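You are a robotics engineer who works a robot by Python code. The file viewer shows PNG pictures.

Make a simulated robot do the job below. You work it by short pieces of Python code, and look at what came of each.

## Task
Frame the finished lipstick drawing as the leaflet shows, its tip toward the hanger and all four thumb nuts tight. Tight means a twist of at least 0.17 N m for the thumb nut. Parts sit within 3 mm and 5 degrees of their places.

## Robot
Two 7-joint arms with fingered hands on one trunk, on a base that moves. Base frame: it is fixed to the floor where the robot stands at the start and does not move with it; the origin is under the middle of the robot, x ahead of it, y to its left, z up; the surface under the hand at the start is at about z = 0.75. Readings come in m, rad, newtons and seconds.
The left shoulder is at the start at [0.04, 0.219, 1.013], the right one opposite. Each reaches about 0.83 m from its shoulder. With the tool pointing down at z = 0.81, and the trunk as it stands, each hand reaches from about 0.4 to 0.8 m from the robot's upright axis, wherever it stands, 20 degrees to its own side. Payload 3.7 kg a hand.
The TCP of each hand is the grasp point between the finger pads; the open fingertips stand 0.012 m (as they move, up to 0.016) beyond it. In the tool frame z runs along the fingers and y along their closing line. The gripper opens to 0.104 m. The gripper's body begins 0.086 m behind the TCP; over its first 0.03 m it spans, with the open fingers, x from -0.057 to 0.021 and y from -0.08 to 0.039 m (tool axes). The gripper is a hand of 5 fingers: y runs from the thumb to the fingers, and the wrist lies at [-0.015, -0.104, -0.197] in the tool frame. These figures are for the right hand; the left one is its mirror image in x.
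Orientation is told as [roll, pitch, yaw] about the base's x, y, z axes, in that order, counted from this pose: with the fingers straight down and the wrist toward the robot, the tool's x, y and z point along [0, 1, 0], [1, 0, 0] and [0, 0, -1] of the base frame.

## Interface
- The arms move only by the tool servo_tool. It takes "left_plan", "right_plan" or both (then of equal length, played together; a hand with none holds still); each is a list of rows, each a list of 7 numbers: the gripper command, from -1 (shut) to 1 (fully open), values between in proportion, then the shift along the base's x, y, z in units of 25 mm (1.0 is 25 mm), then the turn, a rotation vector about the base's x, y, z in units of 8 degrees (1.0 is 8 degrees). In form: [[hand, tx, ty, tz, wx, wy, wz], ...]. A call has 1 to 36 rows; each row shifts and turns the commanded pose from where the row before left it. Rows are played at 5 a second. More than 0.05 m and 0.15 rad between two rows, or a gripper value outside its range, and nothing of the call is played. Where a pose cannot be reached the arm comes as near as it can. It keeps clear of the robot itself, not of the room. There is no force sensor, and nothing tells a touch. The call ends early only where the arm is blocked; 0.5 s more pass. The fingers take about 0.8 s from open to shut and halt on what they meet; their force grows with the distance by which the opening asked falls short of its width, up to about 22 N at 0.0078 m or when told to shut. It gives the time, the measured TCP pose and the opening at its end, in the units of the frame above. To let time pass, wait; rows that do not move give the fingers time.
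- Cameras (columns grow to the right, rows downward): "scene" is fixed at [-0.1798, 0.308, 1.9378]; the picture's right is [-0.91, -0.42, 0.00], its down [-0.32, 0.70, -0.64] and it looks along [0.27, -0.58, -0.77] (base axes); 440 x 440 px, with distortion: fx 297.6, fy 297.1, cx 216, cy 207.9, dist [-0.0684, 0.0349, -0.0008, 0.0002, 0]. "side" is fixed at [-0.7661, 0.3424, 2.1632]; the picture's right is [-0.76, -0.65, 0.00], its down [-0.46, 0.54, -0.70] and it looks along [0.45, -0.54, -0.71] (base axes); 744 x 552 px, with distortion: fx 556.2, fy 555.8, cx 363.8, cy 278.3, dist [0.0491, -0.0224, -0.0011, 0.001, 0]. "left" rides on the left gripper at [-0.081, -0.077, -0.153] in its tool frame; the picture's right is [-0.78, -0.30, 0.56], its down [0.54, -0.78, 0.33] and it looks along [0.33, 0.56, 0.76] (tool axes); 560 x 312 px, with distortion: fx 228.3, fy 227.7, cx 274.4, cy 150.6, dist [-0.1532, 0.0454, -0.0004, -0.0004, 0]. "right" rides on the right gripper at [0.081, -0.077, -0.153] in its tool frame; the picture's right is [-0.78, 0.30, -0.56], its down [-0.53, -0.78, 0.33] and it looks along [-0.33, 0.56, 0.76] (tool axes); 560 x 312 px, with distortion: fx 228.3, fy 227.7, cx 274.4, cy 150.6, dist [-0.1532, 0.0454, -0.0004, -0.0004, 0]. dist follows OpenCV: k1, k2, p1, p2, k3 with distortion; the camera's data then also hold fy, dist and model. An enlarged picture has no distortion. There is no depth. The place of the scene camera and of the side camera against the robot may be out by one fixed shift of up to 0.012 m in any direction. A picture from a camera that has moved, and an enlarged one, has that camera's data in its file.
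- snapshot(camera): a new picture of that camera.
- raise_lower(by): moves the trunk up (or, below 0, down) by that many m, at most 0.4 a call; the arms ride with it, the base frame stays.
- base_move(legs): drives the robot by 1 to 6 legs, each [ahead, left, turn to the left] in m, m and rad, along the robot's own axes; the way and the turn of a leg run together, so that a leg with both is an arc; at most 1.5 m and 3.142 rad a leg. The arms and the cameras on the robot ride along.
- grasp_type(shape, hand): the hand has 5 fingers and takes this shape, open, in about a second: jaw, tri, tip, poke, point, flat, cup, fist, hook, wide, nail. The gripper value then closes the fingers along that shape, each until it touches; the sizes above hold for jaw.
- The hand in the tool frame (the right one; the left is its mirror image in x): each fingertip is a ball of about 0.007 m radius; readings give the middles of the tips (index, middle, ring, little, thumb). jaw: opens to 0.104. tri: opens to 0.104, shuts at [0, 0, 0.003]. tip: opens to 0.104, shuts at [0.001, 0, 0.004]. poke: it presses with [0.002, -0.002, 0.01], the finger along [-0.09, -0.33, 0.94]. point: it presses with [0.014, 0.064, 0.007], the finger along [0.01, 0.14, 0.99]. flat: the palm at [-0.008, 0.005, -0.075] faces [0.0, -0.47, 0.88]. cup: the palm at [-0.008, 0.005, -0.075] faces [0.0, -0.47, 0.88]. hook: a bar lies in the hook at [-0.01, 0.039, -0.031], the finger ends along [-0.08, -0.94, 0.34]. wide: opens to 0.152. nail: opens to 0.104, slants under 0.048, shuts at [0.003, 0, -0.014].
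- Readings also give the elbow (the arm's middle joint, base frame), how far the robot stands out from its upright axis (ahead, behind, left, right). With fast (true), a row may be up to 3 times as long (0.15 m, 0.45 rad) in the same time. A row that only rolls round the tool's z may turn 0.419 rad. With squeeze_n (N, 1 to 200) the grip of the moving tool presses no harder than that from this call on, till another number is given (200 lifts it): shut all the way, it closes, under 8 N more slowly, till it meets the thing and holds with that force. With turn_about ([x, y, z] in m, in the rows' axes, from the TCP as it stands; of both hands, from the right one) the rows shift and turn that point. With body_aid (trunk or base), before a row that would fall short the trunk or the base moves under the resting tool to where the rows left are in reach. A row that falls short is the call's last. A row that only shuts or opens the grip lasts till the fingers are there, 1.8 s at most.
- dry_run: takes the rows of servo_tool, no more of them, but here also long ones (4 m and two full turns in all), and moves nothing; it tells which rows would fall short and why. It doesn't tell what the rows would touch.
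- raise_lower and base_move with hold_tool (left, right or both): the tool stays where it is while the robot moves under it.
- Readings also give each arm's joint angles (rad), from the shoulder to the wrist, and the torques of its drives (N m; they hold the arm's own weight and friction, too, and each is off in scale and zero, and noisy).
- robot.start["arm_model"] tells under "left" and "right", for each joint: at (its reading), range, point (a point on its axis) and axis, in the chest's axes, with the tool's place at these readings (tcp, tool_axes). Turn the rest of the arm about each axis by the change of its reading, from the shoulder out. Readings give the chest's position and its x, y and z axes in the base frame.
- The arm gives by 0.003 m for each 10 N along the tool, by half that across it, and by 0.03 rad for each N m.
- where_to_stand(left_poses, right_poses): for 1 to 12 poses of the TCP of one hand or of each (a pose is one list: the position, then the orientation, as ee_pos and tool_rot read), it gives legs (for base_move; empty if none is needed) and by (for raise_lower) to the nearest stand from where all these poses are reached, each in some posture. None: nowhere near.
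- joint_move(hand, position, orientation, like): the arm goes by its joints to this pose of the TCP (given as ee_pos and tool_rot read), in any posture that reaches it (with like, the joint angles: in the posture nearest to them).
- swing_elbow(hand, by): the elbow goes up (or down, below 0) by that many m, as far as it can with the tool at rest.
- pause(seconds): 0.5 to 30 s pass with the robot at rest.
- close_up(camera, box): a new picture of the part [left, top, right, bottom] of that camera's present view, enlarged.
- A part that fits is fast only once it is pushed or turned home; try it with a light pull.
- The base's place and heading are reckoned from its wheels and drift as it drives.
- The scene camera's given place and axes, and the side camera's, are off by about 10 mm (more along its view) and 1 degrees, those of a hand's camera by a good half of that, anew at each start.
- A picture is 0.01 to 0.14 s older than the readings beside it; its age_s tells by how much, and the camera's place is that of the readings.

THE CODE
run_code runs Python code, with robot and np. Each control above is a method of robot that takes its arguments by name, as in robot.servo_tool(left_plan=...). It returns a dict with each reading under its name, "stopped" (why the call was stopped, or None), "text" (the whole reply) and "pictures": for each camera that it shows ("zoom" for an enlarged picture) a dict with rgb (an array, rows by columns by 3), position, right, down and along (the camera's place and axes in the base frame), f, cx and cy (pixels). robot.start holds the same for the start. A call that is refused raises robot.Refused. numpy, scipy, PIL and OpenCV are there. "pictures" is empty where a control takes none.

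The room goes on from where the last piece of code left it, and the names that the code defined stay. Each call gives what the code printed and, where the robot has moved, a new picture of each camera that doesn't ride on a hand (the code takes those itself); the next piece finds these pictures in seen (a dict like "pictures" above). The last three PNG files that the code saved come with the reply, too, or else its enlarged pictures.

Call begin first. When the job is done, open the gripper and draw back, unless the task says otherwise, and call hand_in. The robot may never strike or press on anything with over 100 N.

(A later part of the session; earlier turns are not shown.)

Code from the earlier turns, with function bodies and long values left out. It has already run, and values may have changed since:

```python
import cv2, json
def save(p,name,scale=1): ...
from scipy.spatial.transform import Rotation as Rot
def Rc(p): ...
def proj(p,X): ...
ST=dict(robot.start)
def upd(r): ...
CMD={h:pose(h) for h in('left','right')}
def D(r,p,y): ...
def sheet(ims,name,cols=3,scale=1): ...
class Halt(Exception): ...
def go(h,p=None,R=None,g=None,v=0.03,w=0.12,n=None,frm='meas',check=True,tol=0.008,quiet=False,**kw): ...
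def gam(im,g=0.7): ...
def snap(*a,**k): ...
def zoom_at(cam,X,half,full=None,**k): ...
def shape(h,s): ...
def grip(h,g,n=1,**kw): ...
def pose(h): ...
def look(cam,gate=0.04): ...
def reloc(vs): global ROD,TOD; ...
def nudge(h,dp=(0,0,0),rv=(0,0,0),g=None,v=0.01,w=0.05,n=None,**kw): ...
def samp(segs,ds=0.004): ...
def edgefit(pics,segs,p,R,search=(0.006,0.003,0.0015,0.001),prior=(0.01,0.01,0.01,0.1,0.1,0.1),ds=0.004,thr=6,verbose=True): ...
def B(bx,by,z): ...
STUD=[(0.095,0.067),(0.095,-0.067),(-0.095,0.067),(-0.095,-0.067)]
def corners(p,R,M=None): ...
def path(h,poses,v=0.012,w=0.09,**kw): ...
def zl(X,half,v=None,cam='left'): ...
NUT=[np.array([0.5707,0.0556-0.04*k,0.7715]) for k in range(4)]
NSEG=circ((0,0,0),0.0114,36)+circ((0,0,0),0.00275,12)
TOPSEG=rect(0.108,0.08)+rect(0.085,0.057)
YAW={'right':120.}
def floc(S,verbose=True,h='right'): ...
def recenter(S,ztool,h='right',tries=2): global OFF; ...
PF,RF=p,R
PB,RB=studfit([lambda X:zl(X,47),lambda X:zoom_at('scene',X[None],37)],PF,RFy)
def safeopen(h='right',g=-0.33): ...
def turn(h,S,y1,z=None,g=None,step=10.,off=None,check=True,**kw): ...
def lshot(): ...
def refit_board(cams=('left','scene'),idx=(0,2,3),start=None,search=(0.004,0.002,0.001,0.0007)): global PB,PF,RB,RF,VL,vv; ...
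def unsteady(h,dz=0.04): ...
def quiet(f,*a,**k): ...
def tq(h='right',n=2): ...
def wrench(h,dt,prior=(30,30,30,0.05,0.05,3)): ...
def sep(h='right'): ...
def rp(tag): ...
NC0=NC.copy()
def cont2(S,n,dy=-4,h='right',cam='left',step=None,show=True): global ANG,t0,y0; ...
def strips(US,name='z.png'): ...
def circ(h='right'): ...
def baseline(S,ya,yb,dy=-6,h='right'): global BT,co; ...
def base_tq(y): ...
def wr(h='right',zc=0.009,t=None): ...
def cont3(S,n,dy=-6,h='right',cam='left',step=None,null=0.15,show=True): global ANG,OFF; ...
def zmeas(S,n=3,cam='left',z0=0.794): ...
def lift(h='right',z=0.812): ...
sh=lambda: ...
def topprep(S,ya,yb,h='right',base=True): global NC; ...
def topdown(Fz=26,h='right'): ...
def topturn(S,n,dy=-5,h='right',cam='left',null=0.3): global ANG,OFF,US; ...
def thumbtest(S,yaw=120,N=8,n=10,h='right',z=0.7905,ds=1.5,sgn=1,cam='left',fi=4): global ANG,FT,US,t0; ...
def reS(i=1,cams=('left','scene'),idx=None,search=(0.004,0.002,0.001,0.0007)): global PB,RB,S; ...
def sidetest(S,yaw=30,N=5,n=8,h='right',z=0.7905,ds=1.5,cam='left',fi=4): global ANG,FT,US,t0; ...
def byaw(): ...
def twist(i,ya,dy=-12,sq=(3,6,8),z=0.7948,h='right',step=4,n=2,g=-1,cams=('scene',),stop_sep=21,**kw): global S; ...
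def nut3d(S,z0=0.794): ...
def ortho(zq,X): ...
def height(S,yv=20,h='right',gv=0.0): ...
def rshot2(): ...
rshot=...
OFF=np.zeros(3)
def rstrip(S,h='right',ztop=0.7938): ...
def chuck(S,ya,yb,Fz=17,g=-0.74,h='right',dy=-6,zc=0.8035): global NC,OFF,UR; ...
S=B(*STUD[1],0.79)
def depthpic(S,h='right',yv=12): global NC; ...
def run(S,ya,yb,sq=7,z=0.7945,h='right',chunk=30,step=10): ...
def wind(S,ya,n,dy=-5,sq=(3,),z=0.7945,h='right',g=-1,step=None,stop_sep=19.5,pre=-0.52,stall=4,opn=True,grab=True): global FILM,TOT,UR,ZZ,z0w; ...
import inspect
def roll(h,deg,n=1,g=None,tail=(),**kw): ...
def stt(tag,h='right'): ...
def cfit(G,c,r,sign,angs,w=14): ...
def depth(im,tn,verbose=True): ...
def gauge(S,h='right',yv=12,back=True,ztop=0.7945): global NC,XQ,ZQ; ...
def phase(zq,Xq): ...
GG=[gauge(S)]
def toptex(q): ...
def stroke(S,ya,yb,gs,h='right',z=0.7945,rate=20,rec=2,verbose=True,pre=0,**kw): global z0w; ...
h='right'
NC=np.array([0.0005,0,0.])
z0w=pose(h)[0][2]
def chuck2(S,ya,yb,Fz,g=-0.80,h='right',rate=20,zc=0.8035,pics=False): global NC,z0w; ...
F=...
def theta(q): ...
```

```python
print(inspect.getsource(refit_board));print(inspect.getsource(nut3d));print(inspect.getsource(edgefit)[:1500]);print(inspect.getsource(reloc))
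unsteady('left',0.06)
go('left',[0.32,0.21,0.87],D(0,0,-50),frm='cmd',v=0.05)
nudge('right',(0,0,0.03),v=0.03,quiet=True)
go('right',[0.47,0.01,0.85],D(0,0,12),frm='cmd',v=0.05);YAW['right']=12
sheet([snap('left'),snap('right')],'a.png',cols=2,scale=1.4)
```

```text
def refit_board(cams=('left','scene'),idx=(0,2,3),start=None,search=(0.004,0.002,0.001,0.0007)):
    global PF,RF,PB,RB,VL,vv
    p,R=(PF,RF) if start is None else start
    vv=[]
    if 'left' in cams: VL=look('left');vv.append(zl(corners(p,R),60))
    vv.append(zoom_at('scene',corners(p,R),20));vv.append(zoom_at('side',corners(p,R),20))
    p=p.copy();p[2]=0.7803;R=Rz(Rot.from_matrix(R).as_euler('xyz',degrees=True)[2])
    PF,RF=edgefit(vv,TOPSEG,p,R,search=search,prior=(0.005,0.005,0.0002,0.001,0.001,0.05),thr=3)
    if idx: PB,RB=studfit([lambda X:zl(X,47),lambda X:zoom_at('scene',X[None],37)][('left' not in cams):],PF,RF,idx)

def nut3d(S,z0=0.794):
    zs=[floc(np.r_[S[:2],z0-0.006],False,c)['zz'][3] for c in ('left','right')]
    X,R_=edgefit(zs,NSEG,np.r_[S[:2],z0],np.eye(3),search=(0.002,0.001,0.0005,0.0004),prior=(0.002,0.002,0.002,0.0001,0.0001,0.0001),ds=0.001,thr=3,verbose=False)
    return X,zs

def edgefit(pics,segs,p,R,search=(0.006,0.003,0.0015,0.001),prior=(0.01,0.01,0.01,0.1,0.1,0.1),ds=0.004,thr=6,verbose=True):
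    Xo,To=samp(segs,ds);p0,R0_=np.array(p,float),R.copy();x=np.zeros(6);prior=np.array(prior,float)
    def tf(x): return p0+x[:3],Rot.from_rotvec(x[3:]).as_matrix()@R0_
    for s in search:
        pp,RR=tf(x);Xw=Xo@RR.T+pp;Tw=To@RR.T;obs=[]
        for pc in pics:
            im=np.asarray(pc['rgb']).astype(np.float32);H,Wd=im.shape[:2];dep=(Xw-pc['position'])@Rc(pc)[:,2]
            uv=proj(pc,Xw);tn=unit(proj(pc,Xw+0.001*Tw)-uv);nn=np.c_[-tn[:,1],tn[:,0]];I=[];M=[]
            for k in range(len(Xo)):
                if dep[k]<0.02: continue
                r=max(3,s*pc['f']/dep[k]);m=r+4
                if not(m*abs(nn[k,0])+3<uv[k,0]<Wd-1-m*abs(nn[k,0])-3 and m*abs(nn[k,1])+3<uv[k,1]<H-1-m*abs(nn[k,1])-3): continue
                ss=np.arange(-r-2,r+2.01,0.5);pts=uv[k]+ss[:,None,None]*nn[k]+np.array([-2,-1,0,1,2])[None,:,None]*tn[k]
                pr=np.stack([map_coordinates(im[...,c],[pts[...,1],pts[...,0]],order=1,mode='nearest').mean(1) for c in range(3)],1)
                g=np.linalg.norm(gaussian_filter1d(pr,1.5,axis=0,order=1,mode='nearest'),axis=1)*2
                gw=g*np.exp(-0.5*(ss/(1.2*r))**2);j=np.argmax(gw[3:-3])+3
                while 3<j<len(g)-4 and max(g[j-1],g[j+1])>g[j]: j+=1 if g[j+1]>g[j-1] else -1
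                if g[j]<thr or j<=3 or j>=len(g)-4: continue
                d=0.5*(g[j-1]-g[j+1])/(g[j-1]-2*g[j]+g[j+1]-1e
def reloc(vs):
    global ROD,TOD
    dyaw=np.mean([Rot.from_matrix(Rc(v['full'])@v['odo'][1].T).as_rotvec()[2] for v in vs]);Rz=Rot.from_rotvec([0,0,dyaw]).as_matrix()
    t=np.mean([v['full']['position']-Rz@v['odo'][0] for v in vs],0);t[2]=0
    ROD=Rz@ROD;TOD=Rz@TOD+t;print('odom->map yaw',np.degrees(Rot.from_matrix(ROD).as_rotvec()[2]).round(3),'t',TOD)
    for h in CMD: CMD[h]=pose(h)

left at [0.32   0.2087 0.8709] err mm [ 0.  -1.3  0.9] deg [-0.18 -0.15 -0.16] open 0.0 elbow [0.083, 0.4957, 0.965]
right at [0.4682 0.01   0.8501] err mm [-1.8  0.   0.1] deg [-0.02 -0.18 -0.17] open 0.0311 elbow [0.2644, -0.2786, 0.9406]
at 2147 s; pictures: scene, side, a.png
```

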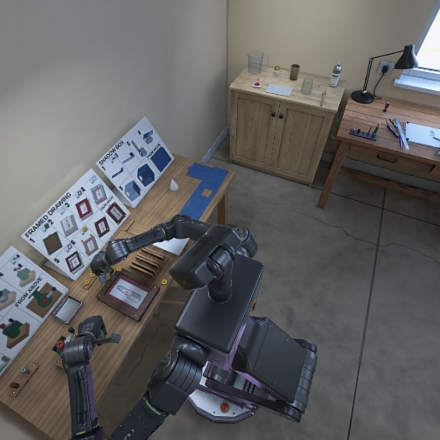

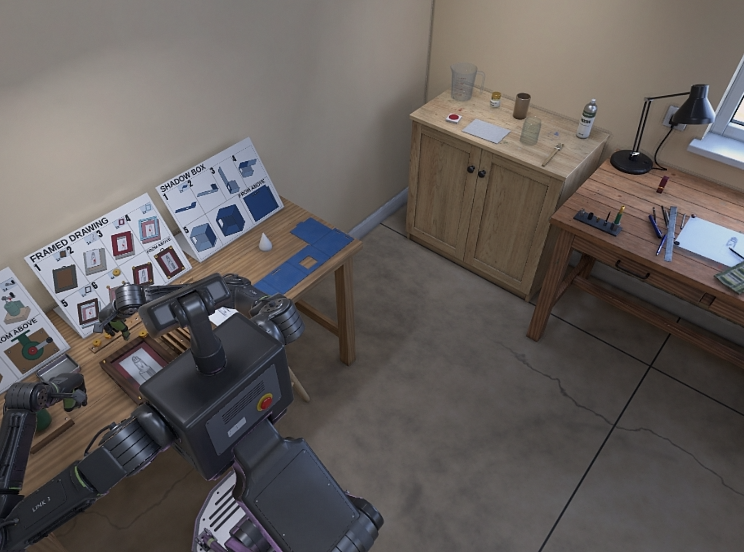

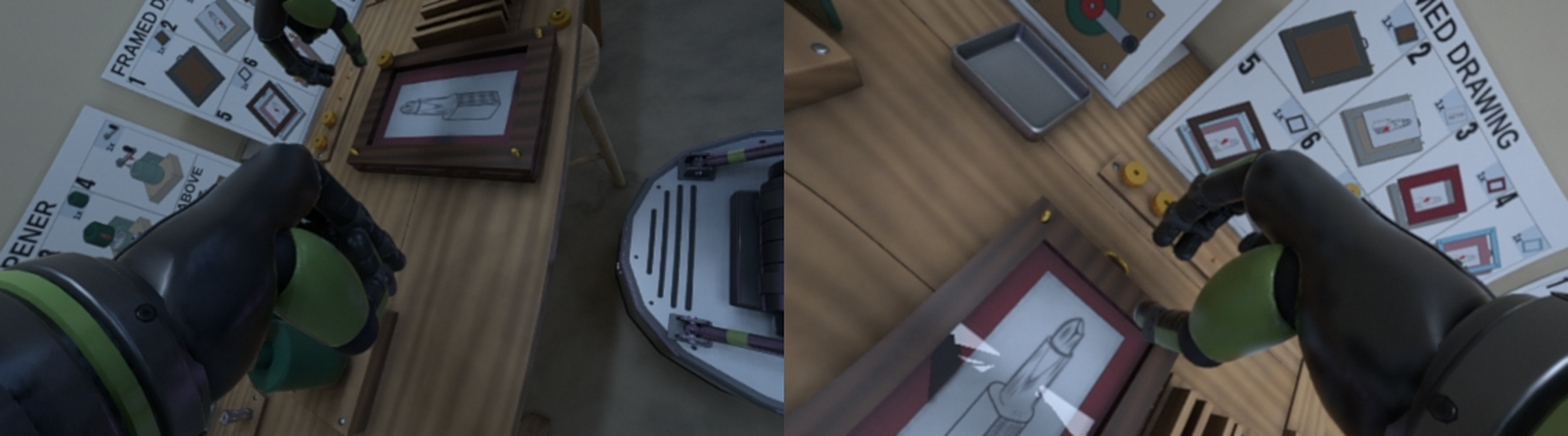

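```python
upd(robot.swing_elbow(hand='left',by=-0.08));print(ST['left_elbow'])
reS(0,('left','scene'),(0,2,3),(0.002,0.001,0.0007))
h='right';NC=NC0.copy();N3=NUT[0].copy()
go(h,np.r_[N3[:2],0.795]-OFF,D(0,0,10),frm='cmd',g=-0.25,v=0.04);YAW[h]=10
def nutfit(h,X0,search=(0.004,0.002,0.001,0.0005),pz=0.00001,R0=np.eye(3),pt=0.0001):
    w=floc(X0-[0,0,0.004],False,h);zq=w['zz'][3]
    X,R_=edgefit([zq],NSEG,X0,R0,search=search,prior=(0.004,0.004,pz,pt,pt,0.0001),ds=0.001,thr=3,verbose=False)
    P,T=w['tool'];im=gam(zq['rgb'],0.6).copy()
    for a in np.radians(np.arange(0,360,15)):
        u=proj(zq,(X+R_@np.array([0.0114*np.cos(a),0.0114*np.sin(a),0]))[None])[0];cv2.circle(im,(int(u[0]),int(u[1])),1,(255,0,0),-1)
    return X,R_,P,T,im
X,R_,P,T,im=nutfit(h,N3);print('nut',X,'tool',P,'in tool',(T.T@(X-P)*1000).round(1));sheet([im,snap('right')],'a.png',cols=2,scale=1.4)
```

```text
[0.0955, 0.4431, 0.8801]
board [0.3771 0.02  ] yaw -1.79 frame [0.3765 0.0199] -1.81 S [0.4742 0.084  0.79  ]
right at [0.5727 0.0567 0.7939] err mm [-0.  -0.3  0.6] deg [-0.09  0.16 -0.4 ] open 0.0378 elbow [0.2748, -0.19, 0.9603]
nut [0.5708 0.0556 0.7715] tool [0.572  0.0576 0.7938] in tool [-1.7 -1.5 22.3]
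at 2150 s; pictures: scene, side, a.png
```

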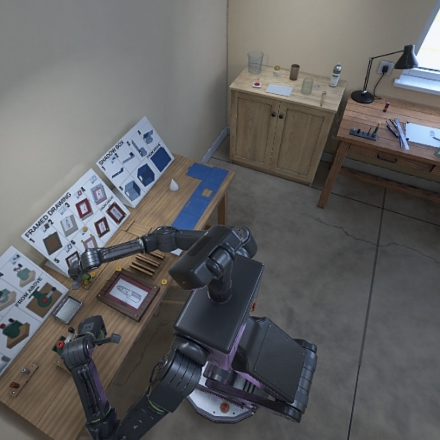

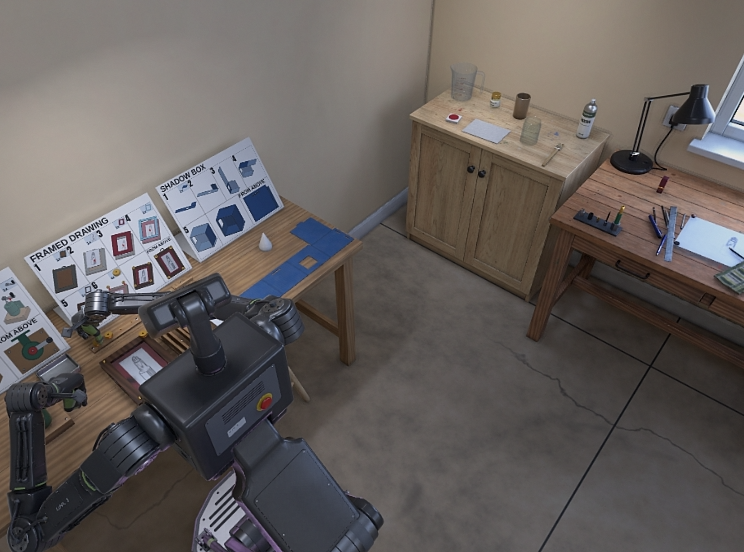

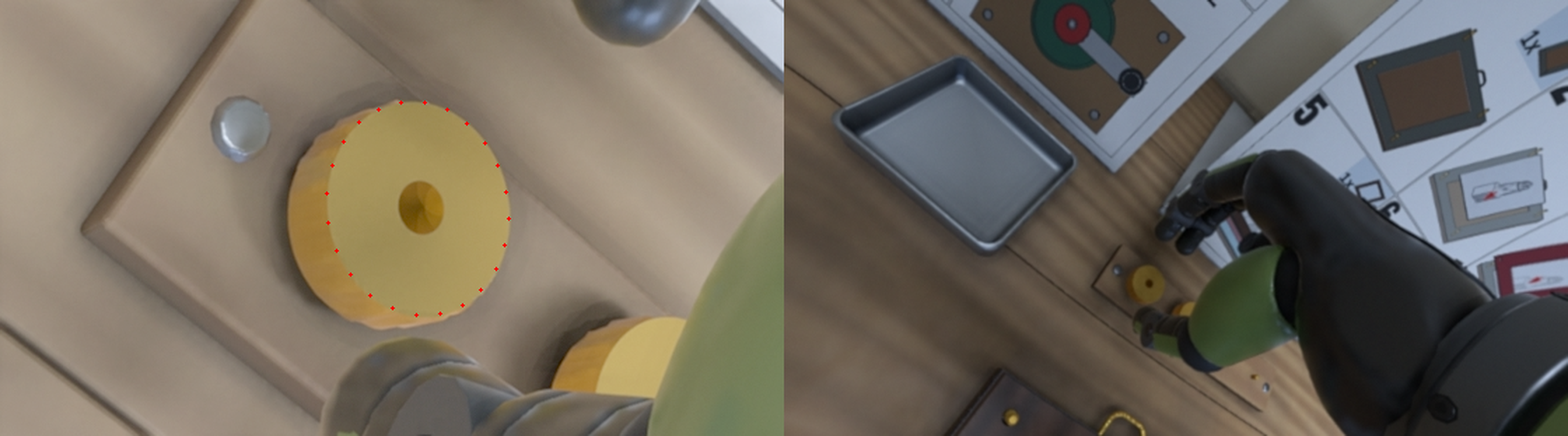

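```python
reS(0,('left','scene'),(0,2,3),(0.002,0.001,0.0007))
def studview(S,h):
    zq=floc(S-[0,0,0.003],False,h)['zz'][3];im=gam(zq['rgb'],0.6).copy()
    for z in (0.79,0.7803):
        for a in np.radians(np.arange(0,360,30)):
            r=0.0015 if z==0.79 else 0.0024;u=proj(zq,np.array([[S[0]+r*np.cos(a),S[1]+r*np.sin(a),z]]))[0];cv2.circle(im,(int(round(u[0])),int(round(u[1]))),0,(255,0,0),-1)
    u=proj(zq,S[None])[0].astype(int);u=np.clip(u,[80,60],[im.shape[1]-80,im.shape[0]-60]);return cv2.resize(im[u[1]-60:u[1]+60,u[0]-80:u[0]+80],None,fx=3,fy=3,interpolation=cv2.INTER_CUBIC)
A=[studview(S,'left'),studview(S,'right')]
nudge(h,np.r_[(X-T@NC-P)[:2],0.783-P[2]],quiet=True);X,R_,P,T,im=nutfit(h,N3);print('nut',X,'tool',P,'in tool',(T.T@(X-P)*1000).round(1))
t0=tq(h,1);nudge(h,np.r_[(X-T@NC-P)[:2],0.7722-P[2]],quiet=True,v=0.006);X,R_,P,T,im=nutfit(h,N3);print('nut',X,'tool',P,'in tool',(T.T@(X-P)*1000).round(1),wrench(h,tq(h,1)-t0)[0][:3].round(1))
sheet(A+[im],'a.png')
```

```text
board [0.3771 0.0202] yaw -1.83 frame [0.3766 0.0198] -1.82 S [0.4742 0.0841 0.79  ]
nut [0.5709 0.0556 0.7715] tool [0.5712 0.0555 0.7834] in tool [ 0.2 -0.3 11.9]
nut [0.5696 0.0558 0.7715] tool [0.5695 0.0555 0.7725] in tool [0.3 0.2 1. ] [0.4 0.1 0. ]
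at 2153 s; pictures: scene, side, a.png
```

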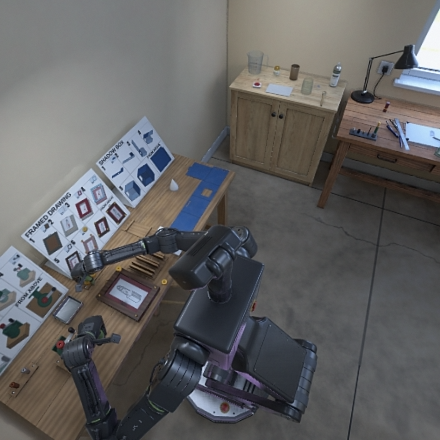

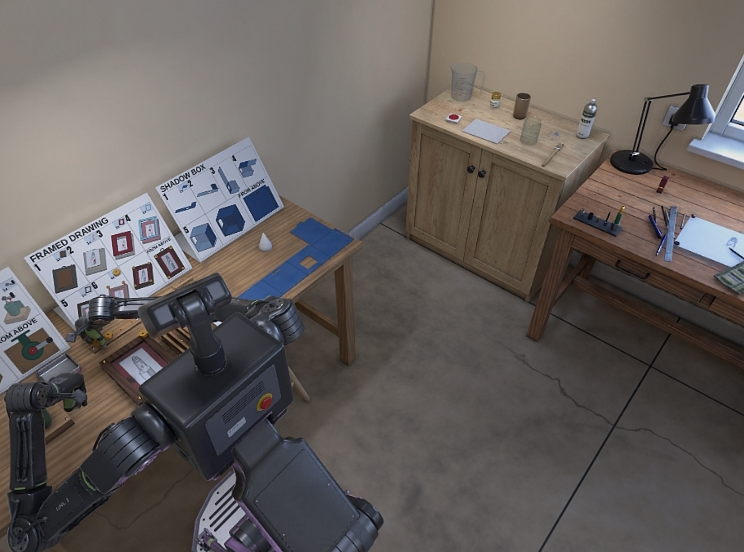

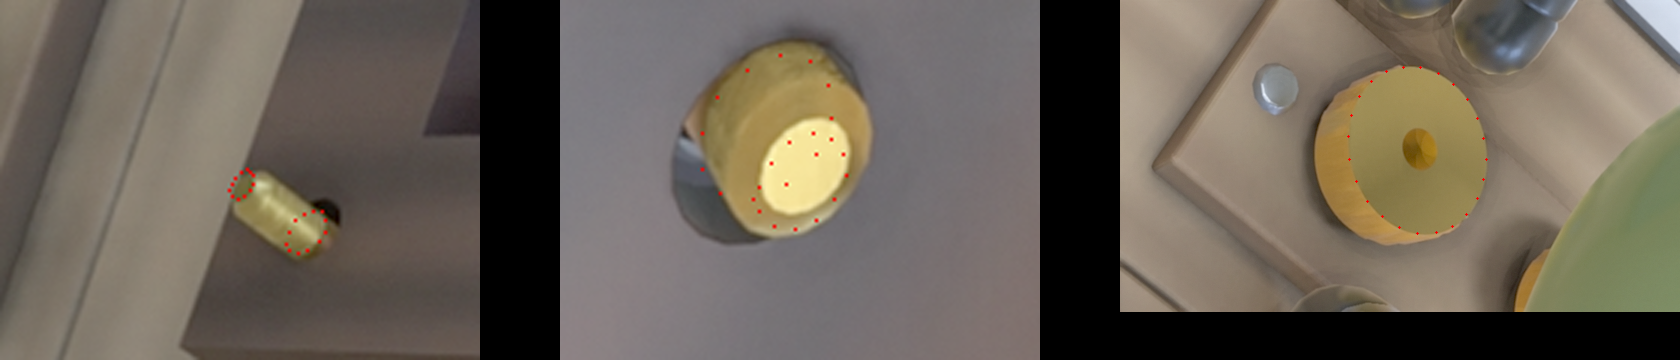

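```python
nudge(h,(0,0,-0.0007),quiet=True,v=0.004)
quiet(grip,h,-0.5,squeeze_n=3);quiet(grip,h,-1,n=2);print('sep',sep(h),ST['time_s']);F=[rshot()]
NIN=np.array([0.,0.0003,0.0005])
def held(h='right',S=None):
    global NIN
    P,T=CMD[h][0]+OFF,CMD[h][1];X0=P+T@NIN
    w=floc(X0-[0,0,0.008],False,h);zq=w['zz'][3];P,T=w['tool']
    X,R_=edgefit([zq],NSEG,P+T@NIN,np.eye(3),search=(0.002,0.001,0.0005,0.0003),prior=(0.002,0.002,0.0015,0.05,0.05,0.001),ds=0.001,thr=4,verbose=False)
    NIN=T.T@(X-P);im=gam(zq['rgb'],0.6).copy();A=np.radians(np.arange(0,360,15));ring=lambda r:X+np.c_[r*np.cos(A),r*np.sin(A),0*A]@R_.T
    u=proj(zq,ring(0.006)).astype(int).clip(0,[im.shape[1]-1,im.shape[0]-1]);c=np.asarray(zq['rgb'])[u[:,1],u[:,0]].astype(float);br=np.mean((c[:,1]>1.5*c[:,2]))
    for u in proj(zq,ring(0.0114)): cv2.circle(im,(int(u[0]),int(u[1])),1,(255,0,0),-1)
    Bt=X-R_[:,2]*0.0137
    print('  t %.1f sep %.1f brass %.2f in tool'%(ST['time_s'],sep(h),br),(NIN*1000).round(1),'tilt',np.degrees(Rot.from_matrix(R_).as_rotvec()[:2]).round(1),'top z %.4f'%X[2],'' if S is None else 'bottom-stud %s'%((Bt-S)*1000).round(1))
    return X,R_,Bt,im,br
if 30<sep(h)<38:
    path(h,[(CMD[h][0]+[0,0,0.010],CMD[h][1])],v=0.004);X,R_,Bt,im,br=held(h);F.append(im)
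    if br>0.6 and 29<sep(h)<38:
        p=CMD[h][0];R1=D(0,0,100);path(h,[(np.r_[p[:2],0.812-OFF[2]],CMD[h][1]),(np.r_[S[:2],0.812]-OFF,R1)],v=0.012,w=0.14);YAW[h]=100
        X,R_,Bt,im,br=held(h,S);F+=[im,lshot()]
sheet(F,'a.png',cols=2,scale=1.3)
```

```text
sep 32.2 2155.6
right 3 rows; at [0.5703 0.0555 0.7824] err [-0.8 -0.1  1.9] [-0.09  0.16 -0.4 ] open 0.0173 elbow [0.2739, -0.1945, 0.9506]
  t 2156.6 sep 32.2 brass 1.00 in tool [ 0.1 -0.6  0. ] tilt [ 0.8 -0.7] top z 0.7822 
right 15 rows; at [0.4759 0.0858 0.8108] err [-0.4  0.3  0.5] [-0.06 -0.01 -0.33] open 0.017 elbow [0.2831, -0.1991, 0.9684]
  t 2160.3 sep 32.2 brass 1.00 in tool [ 0.5 -0.9 -0.4] tilt [0.5 1.1] top z 0.8115 bottom-stud [0.1 2.1 7.9]
at 2160 s; pictures: scene, side, a.png
```

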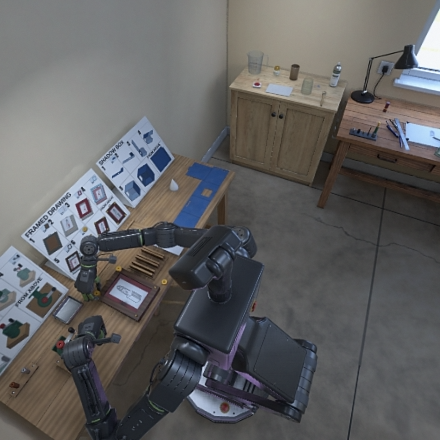

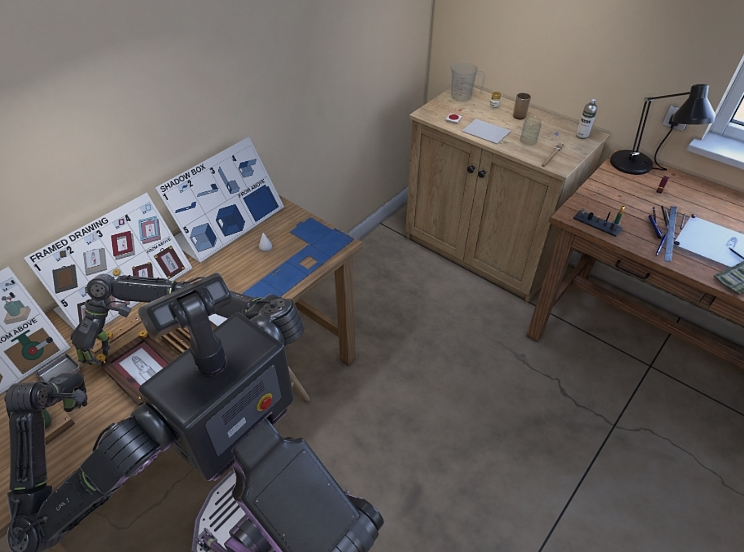

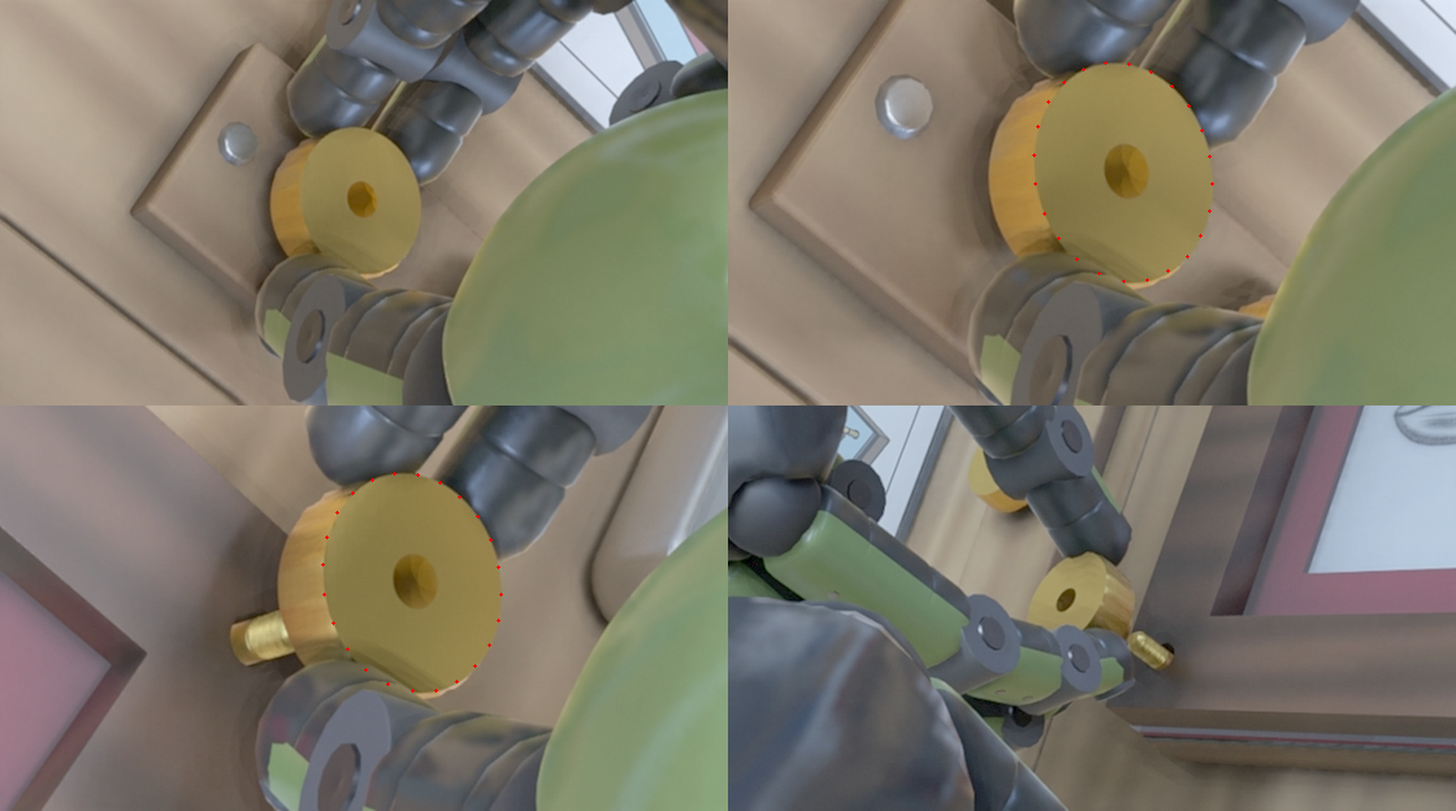

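```python
for dz in (0.0025,0.0008):
    e=S-Bt;nudge(h,(e[0],e[1],e[2]+dz),quiet=True,v=0.006);X,R_,Bt,im,br=held(h,S)
F=[im,lshot()]
if np.abs(Bt-S)[:2].max()<0.0009:
    t0=tq(h,0)
    for i in range(4):
        e=S-Bt;nudge(h,(e[0]*0.5,e[1]*0.5,-0.0016),quiet=True,v=0.004);X,R_,Bt,im,br=held(h,S);print('    F',wrench(h,tq(h,0)-t0)[0][:3].round(1))
        if X[2]<0.7992: break
    F+=[im,lshot()]
sheet(F,'a.png',cols=2,scale=1.3)
```

```text
t 2160.9 sep 32.2 brass 1.00 in tool [ 0.7 -1.  -0.7] tilt [0.4 1.3] top z 0.8074 bottom-stud [-0.2 -0.4  3.7]
  t 2161.6 sep 32.2 brass 1.00 in tool [ 0.8 -1.1 -0.9] tilt [0.3 1.3] top z 0.8045 bottom-stud [ 0.5 -0.3  0.8]
  t 2162.0 sep 32.2 brass 1.00 in tool [ 0.8 -1.2 -0.9] tilt [0.3 1.5] top z 0.8033 bottom-stud [ 0.2 -0.  -0.4]
    F [ 0.2  0.5 -0.5]
  t 2162.7 sep 32.2 brass 1.00 in tool [ 0.8 -1.2 -1. ] tilt [0.1 1.3] top z 0.8015 bottom-stud [-0.7 -0.1 -2.2]
    F [-0.1  0.2  0.2]
  t 2163.4 sep 32.2 brass 1.00 in tool [ 0.9 -1.1 -0.9] tilt [0.2 1.6] top z 0.8002 bottom-stud [ 0.  -0.3 -3.5]
    F [ 0.3 -0.1  0.7]
  t 2163.8 sep 31.5 brass 1.00 in tool [ 1.4 -1.2 -0.9] tilt [ 0.  -0.1] top z 0.7986 bottom-stud [-0.2 -0.4 -5.1]
    F [ 1.3  1.8 -1.5]
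at 2164 s; pictures: scene, side, a.png
```

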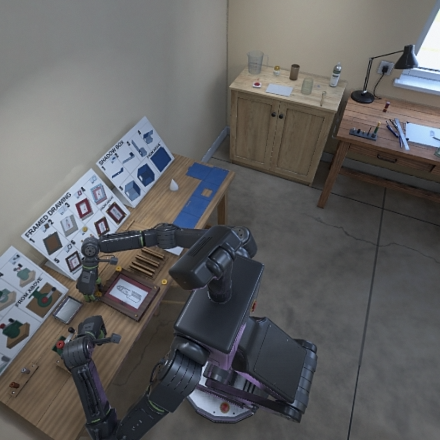

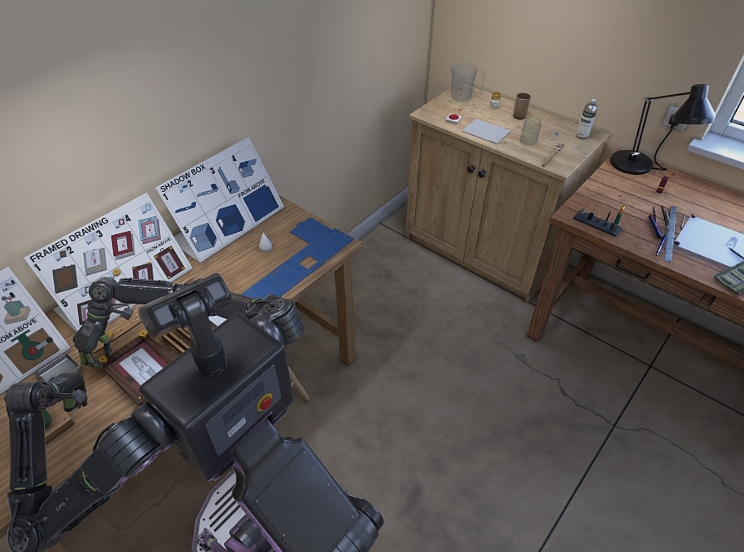

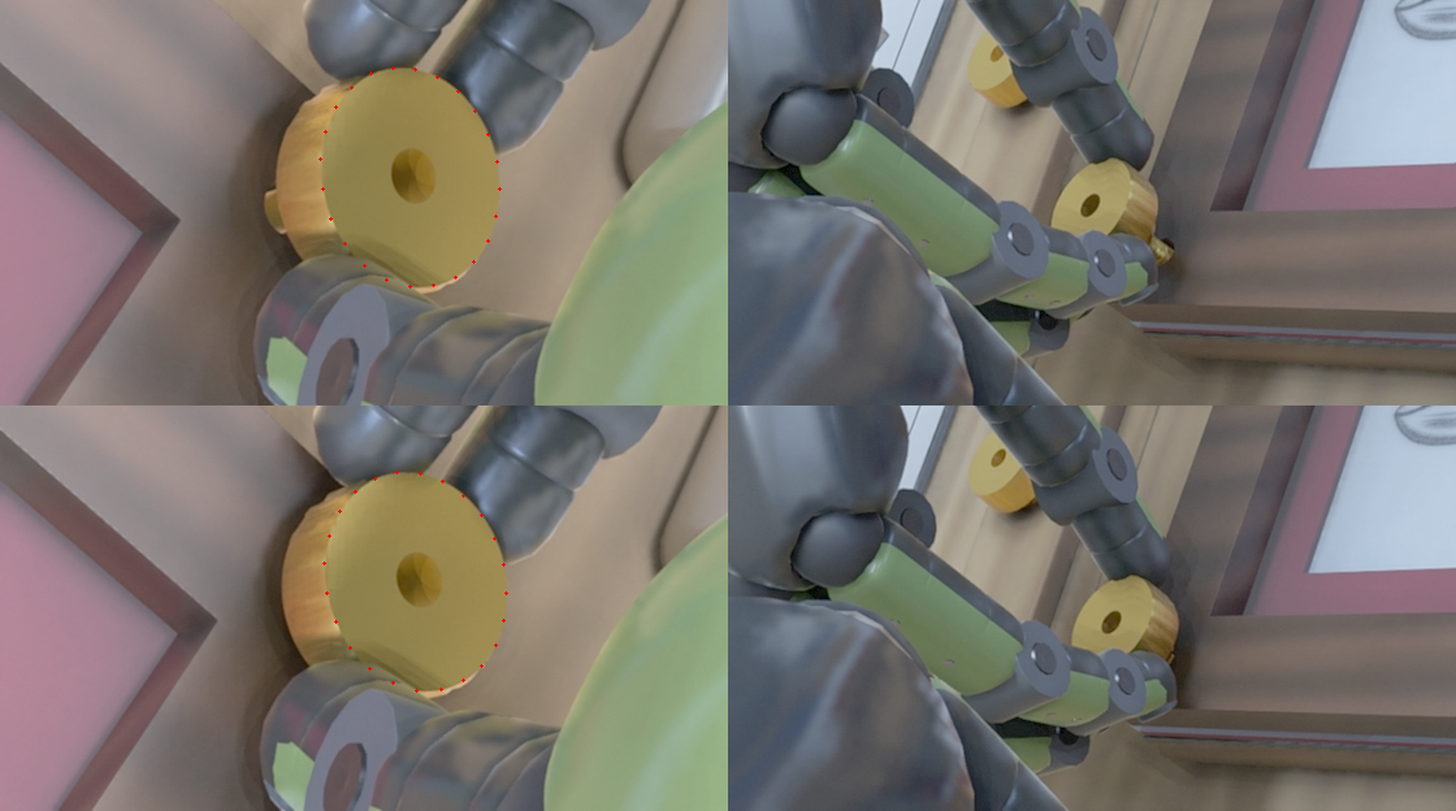

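```python
NC=np.array([0.0009,-0.0011,0]);P,T=floc(S,False,h)['tool'];OFF=P-CMD[h][0]
quiet(turn,h,S,-35,step=15,fast=True);print('sep',sep(h));quiet(safeopen,h,-0.4)
def rund(i,ya,yb,sq=5,z=0.795,h='right',rate=18,refit=True):
    global NC,z0w,S
    NC=NC0.copy()
    if abs(ya-YAW[h])>0.1: quiet(turn,h,S,ya,step=22,fast=True)
    go(h,np.r_[S[:2],z]-OFF-CMD[h][1]@NC,CMD[h][1],frm='cmd',v=0.015,quiet=True);quiet(recenter,S,z,h,2);z0w=pose(h)[0][2]
    quiet(grip,h,-0.52,squeeze_n=sq);quiet(grip,h,-1,n=1);s='grip %.1f/%.1f'%(sep(h),(pose(h)[0][2]-z0w)*1000)
    if pose(h)[0][2]-z0w<0.003 and sep(h)>24:
        quiet(turn,h,S,yb,step=rate,fast=True,check=False);s+=' end %.1f/%.1f'%(sep(h),(pose(h)[0][2]-z0w)*1000)
    quiet(safeopen,h,-0.4)
    if refit: quiet(reS,i,('left','scene'),None,(0.005,0.003,0.0015,0.0007))
    try: X,_=nut3d(S,HT[i])
    except Exception as e: X=np.r_[S[:2],HT[i]]
    HT[i]=X[2];print(s,'top %.4f'%X[2],'nut-S',((X-S)[:2]*1000).round(1),'board',PB[:2].round(4),'%.2f'%byaw())
HT={0:0.798,1:0.7938}
for k in range(4): rund(0,112,-38,z=max(0.7948,HT[0]-0.002))
sheet([rshot(),lshot()],'a.png',cols=2,scale=1.3)
```

```text
sep 32.0
grip 31.3/-0.1 end 31.4/0.1 top 0.7968 nut-S [-0.1  0.3] board [0.3773 0.0203] -1.86
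grip 32.3/0.1 end 32.3/0.1 top 0.7964 nut-S [0.  0.2] board [0.3773 0.0196] -2.17
grip 31.5/0.0 end 31.9/-1.6 top 0.7971 nut-S [-0.1  0.3] board [0.3774 0.0191] -2.49
grip 30.7/0.3 end 29.7/-0.1 top 0.7962 nut-S [-0.1  0.4] board [0.3773 0.0178] -2.99
at 2205 s; pictures: scene, side, a.png
```

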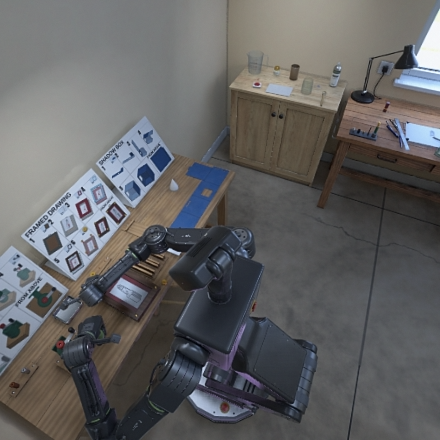

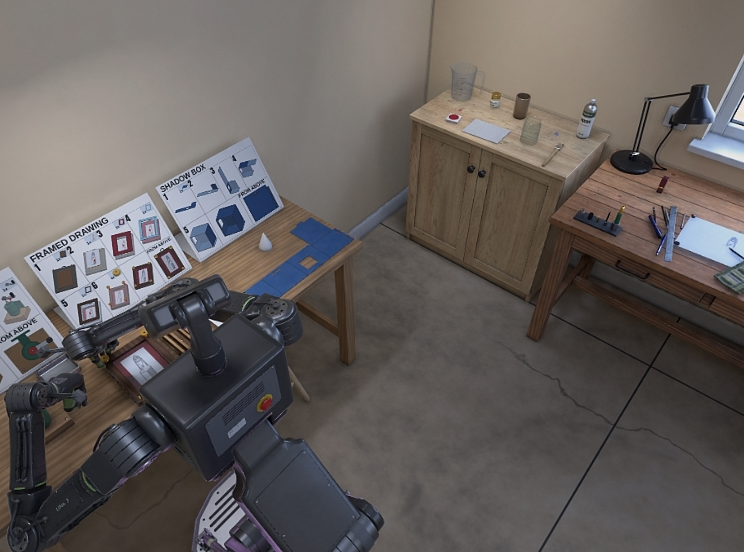

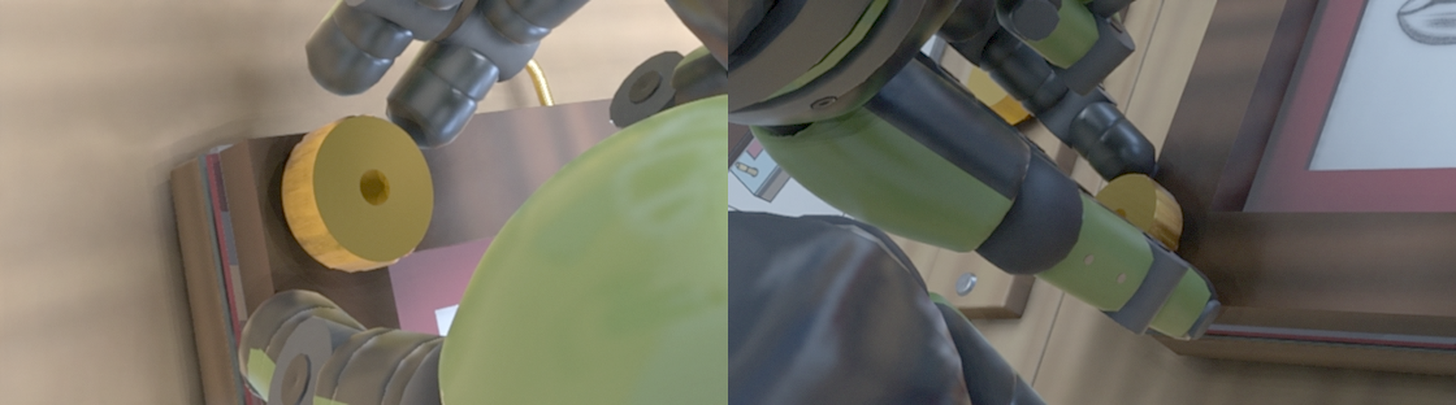

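```python
for k in range(2): rund(0,112,-38,z=0.7948)
GF=[gauge(S,ztop=0.7957)]
for k in range(2):
    rund(0,112,-38,z=0.7946);GF.append(gauge(S,ztop=0.7952))
sheet([q['im'] for q in GF],'a.png')
```

```text
grip 30.9/-0.3 end 31.8/-1.9 top 0.7961 nut-S [-0.1  0.5] board [0.3774 0.0175] -3.29
grip 33.5/-0.8 end 31.9/-0.8 top 0.7955 nut-S [-0.1  0.4] board [0.3777 0.0168] -3.52
  depth 4.947 phase 8.7 (amp 0.068) nut-S [-0.  -1.5]
grip 32.3/-0.1 end 33.7/-1.2 top 0.7952 nut-S [-0.2  0.5] board [0.3782 0.0167] -3.81
  depth 4.693 phase 7.8 (amp 0.059) nut-S [-0.1  0.4]
grip 32.2/0.0 end 31.3/-0.4 top 0.7953 nut-S [-0.1  0.4] board [0.378  0.0168] -3.69
  depth 4.417 phase 11.2 (amp 0.077) nut-S [-0.1 -1.5]
at 2258 s; pictures: scene, side, a.png
```

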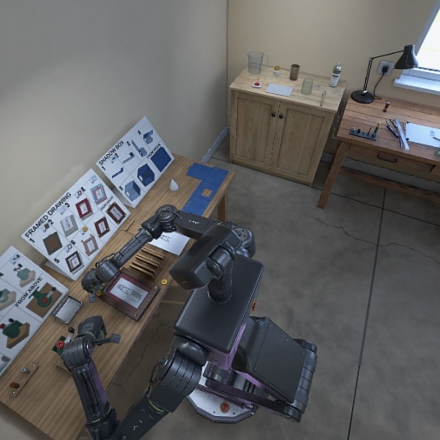

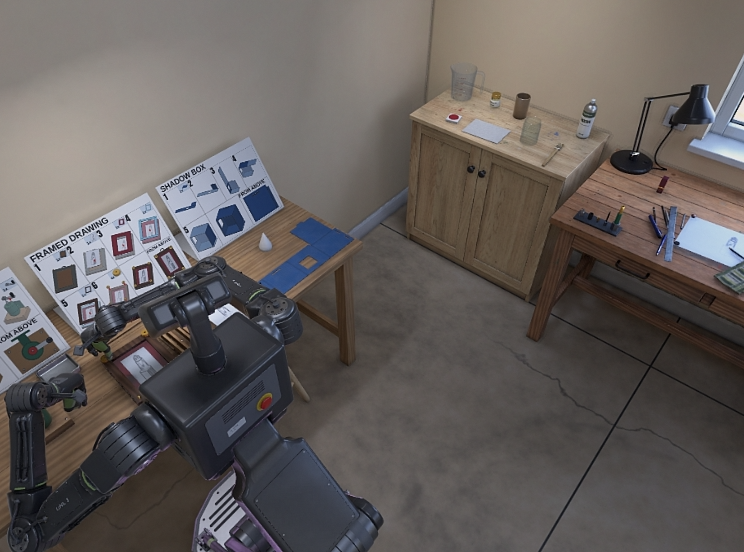

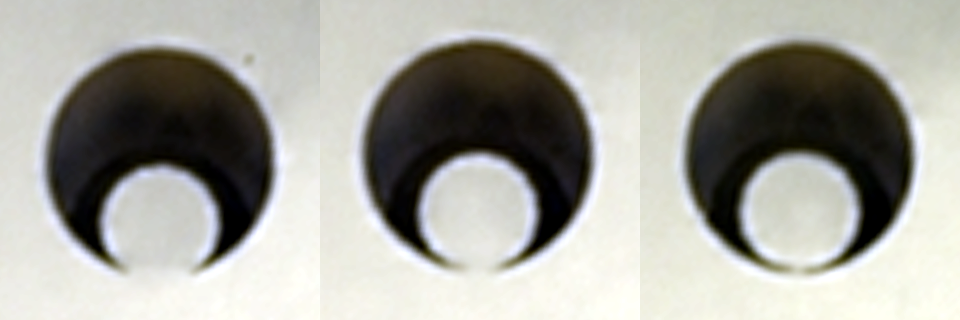

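```python
def depth(im,tn,verbose=True):
    G=cv2.GaussianBlur(np.asarray(im).astype(np.float32).mean(2),(0,0),1.5)
    c0,r0,s0,n0=cfit(G,np.array([160.,157.]),115,1,np.arange(150,391,4),22)
    m=(G>0.5*(G.max()+G.min())).astype(np.uint8);yy,xx=np.mgrid[:G.shape[0],:G.shape[1]];m[np.hypot(xx-c0[0],yy-c0[1])>r0-8]=0
    ys,xs=np.nonzero(m);cg=np.array([xs.mean(),ys.min()+58.])
    c1,r1,s1,n1=cfit(G,cg,58,-1,np.arange(140,401,5),14)
    d=(c1[1]-c0[1])*0.025*tn*114.6/r0
    if verbose: print('depth %.3f mm (hole r %.1f sd %.2f, tip r %.1f sd %.2f dx %.1f) tan %.3f'%(d,r0,s0,r1,s1,c1[0]-c0[0],tn))
    return d
def redo(q):
    o=np.array(q['zq']['position']);X=q['X'];q['d']=depth(q['im'],(o[2]-X[2])/np.linalg.norm((X-o)[:2]));print('   ph %.1f'%q['ph'],np.degrees(Rot.from_matrix(Rc(q['zq'])).as_rotvec()).round(2))
for q in GF: redo(q)
for k in range(3):
    rund(0,112,-38,z=0.7945);GF.append(gauge(S,ztop=0.7945));redo(GF[-1])
sheet([q['im'] for q in GF],'a.png')
```

```text
depth 4.971 mm (hole r 114.0 sd 0.46, tip r 58.8 sd 0.78 dx -0.0) tan 3.170
   ph 8.7 [-150.18   69.83  -60.99]
depth 4.687 mm (hole r 114.7 sd 0.49, tip r 59.5 sd 0.47 dx 0.3) tan 3.249
   ph 7.8 [-149.99   69.94  -61.05]
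depth 4.438 mm (hole r 114.1 sd 0.44, tip r 59.6 sd 0.55 dx 0.3) tan 3.204
   ph 11.2 [-150.02   69.92  -60.76]
grip 27.3/0.0 end 26.4/-2.2 top 0.7950 nut-S [-1.   0.4] board [0.3785 0.0173] -4.07
  depth 4.208 phase 14.8 (amp 0.072) nut-S [-1.   0.3]
depth 4.208 mm (hole r 114.8 sd 0.39, tip r 59.8 sd 0.53 dx 0.6) tan 3.164
   ph 14.8 [-150.18   69.85  -60.91]
grip 35.2/0.3 end 27.7/-1.0 top 0.7947 nut-S [ 0.1 -0.1] board [0.3774 0.0163] -3.54
code268:5: RuntimeWarning: Mean of empty slice.
  ys,xs=np.nonzero(m);cg=np.array([xs.mean(),ys.min()+58.])
numpy/_core/_methods.py:144: RuntimeWarning: invalid value encountered in scalar divide
  ret = ret.dtype.type(ret / rcount)
  depth nan phase 10.9 (amp 0.012) nut-S [1.2 0.7]
Traceback (most recent call last):
  File "code268", line 14, in <module>
    rund(0,112,-38,z=0.7945);GF.append(gauge(S,ztop=0.7945));redo(GF[-1])
                                                             ~~~~^^^^^^^^
  File "code268", line 11, in redo
    o=np.array(q['zq']['position']);X=q['X'];q['d']=depth(q['im'],(o[2]-X[2])/np.linalg.norm((X-o)[:2]));print('   ph %.1f'%q['ph'],np.degrees(Rot.from_matrix(Rc(q['zq'])).as_rotvec()).round(2))
                                                    ~~~~~^^^^^^^^^^^^^^^^^^^^^^^^^^^^^^^^^^^^^^^^^^^^^^^
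  File "code268", line 5, in depth
    ys,xs=np.nonzero(m);cg=np.array([xs.mean(),ys.min()+58.])
                                               ~~~~~~^^
ValueError: zero-size array to reduction operation minimum which has no identity
at 2287 s; pictures: scene, side, 7577_zoom.png, 7578_zoom.png, 7579_zoom.png
```

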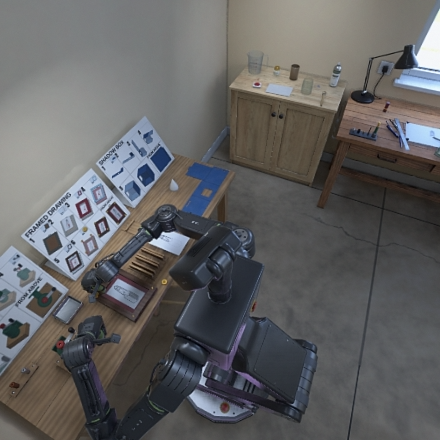

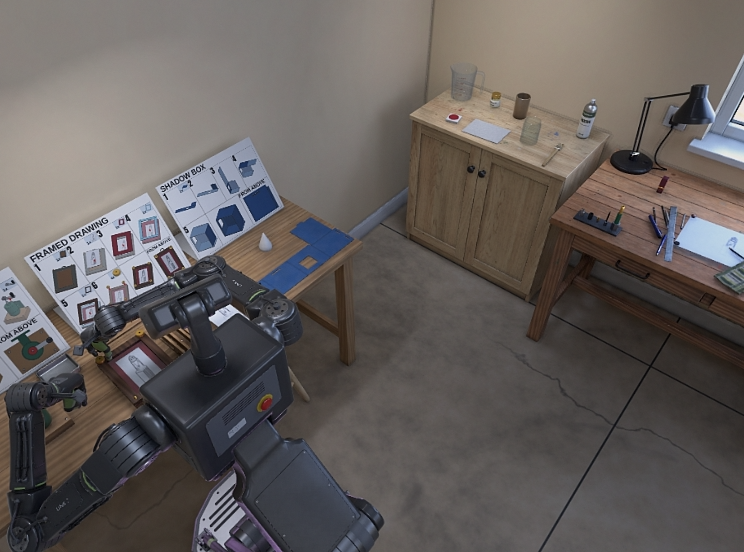

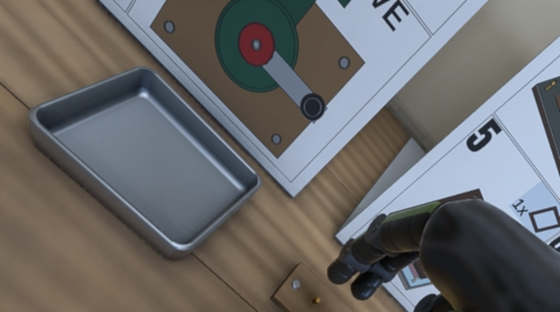

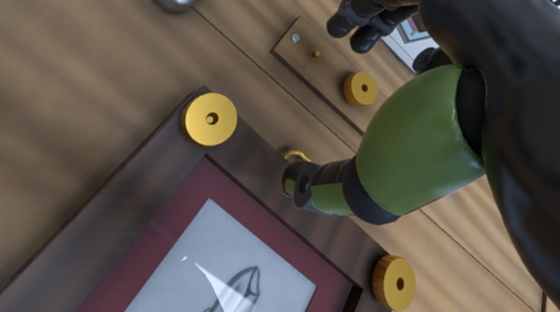

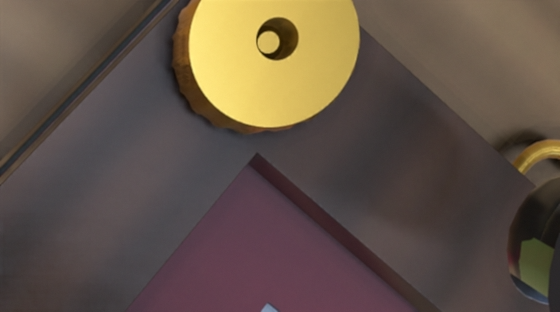

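```python
def overlay(cam='scene',half=25):
    z=zoom_at(cam,corners(PF,RF),half) if cam in('scene','side') else zl(corners(PF,RF),60,v=look(cam),cam=cam)
    im=gam(z['rgb'],0.7).copy();Xo,_=samp(TOPSEG,0.008)
    for u in proj(z,Xo@RF.T+PF): cv2.circle(im,(int(u[0]),int(u[1])),1,(0,255,0),-1)
    for i in range(4): u=proj(z,B(*STUD[i],0.79)[None])[0];cv2.circle(im,(int(u[0]),int(u[1])),2,(255,0,0),-1)
    return im
A=[overlay('scene'),overlay('left')]
reS(0,('left','scene'),None,(0.018,0.012,0.006,0.003,0.0015,0.0007));reS(0,('left','scene'),None,(0.008,0.004,0.002,0.001,0.0007))
A+=[overlay('scene'),overlay('left')];sheet(A,'a.png',cols=2,scale=1.3)
```

```text
pnp inl 94 / 113 corr [-1.9  0.3 -0.2  0.1 -1.3  0.4] sd [0.37 0.53 0.62 0.51 0.98 1.  ]
 tool by vision [0.3185 0.2088 0.8702] [ -0.01  -0.14 -50.17]  read [0.3201 0.2094 0.8701]
board [0.3755 0.0108] yaw -2.62 frame [0.375  0.0103] -2.60 S [0.4735 0.0734 0.79  ]
board [0.3757 0.0105] yaw -2.40 frame [0.3752 0.0101] -2.38 S [0.4735 0.0735 0.79  ]
pnp inl 88 / 104 corr [-2.1  0.1 -0.1  0.1 -1.2  0.9] sd [0.4  0.58 0.62 0.52 0.99 1.1 ]
 tool by vision [0.3182 0.2087 0.8702] [ -0.01  -0.14 -50.14]  read [0.3201 0.2094 0.8701]
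at 2287 s; pictures: a.png
```

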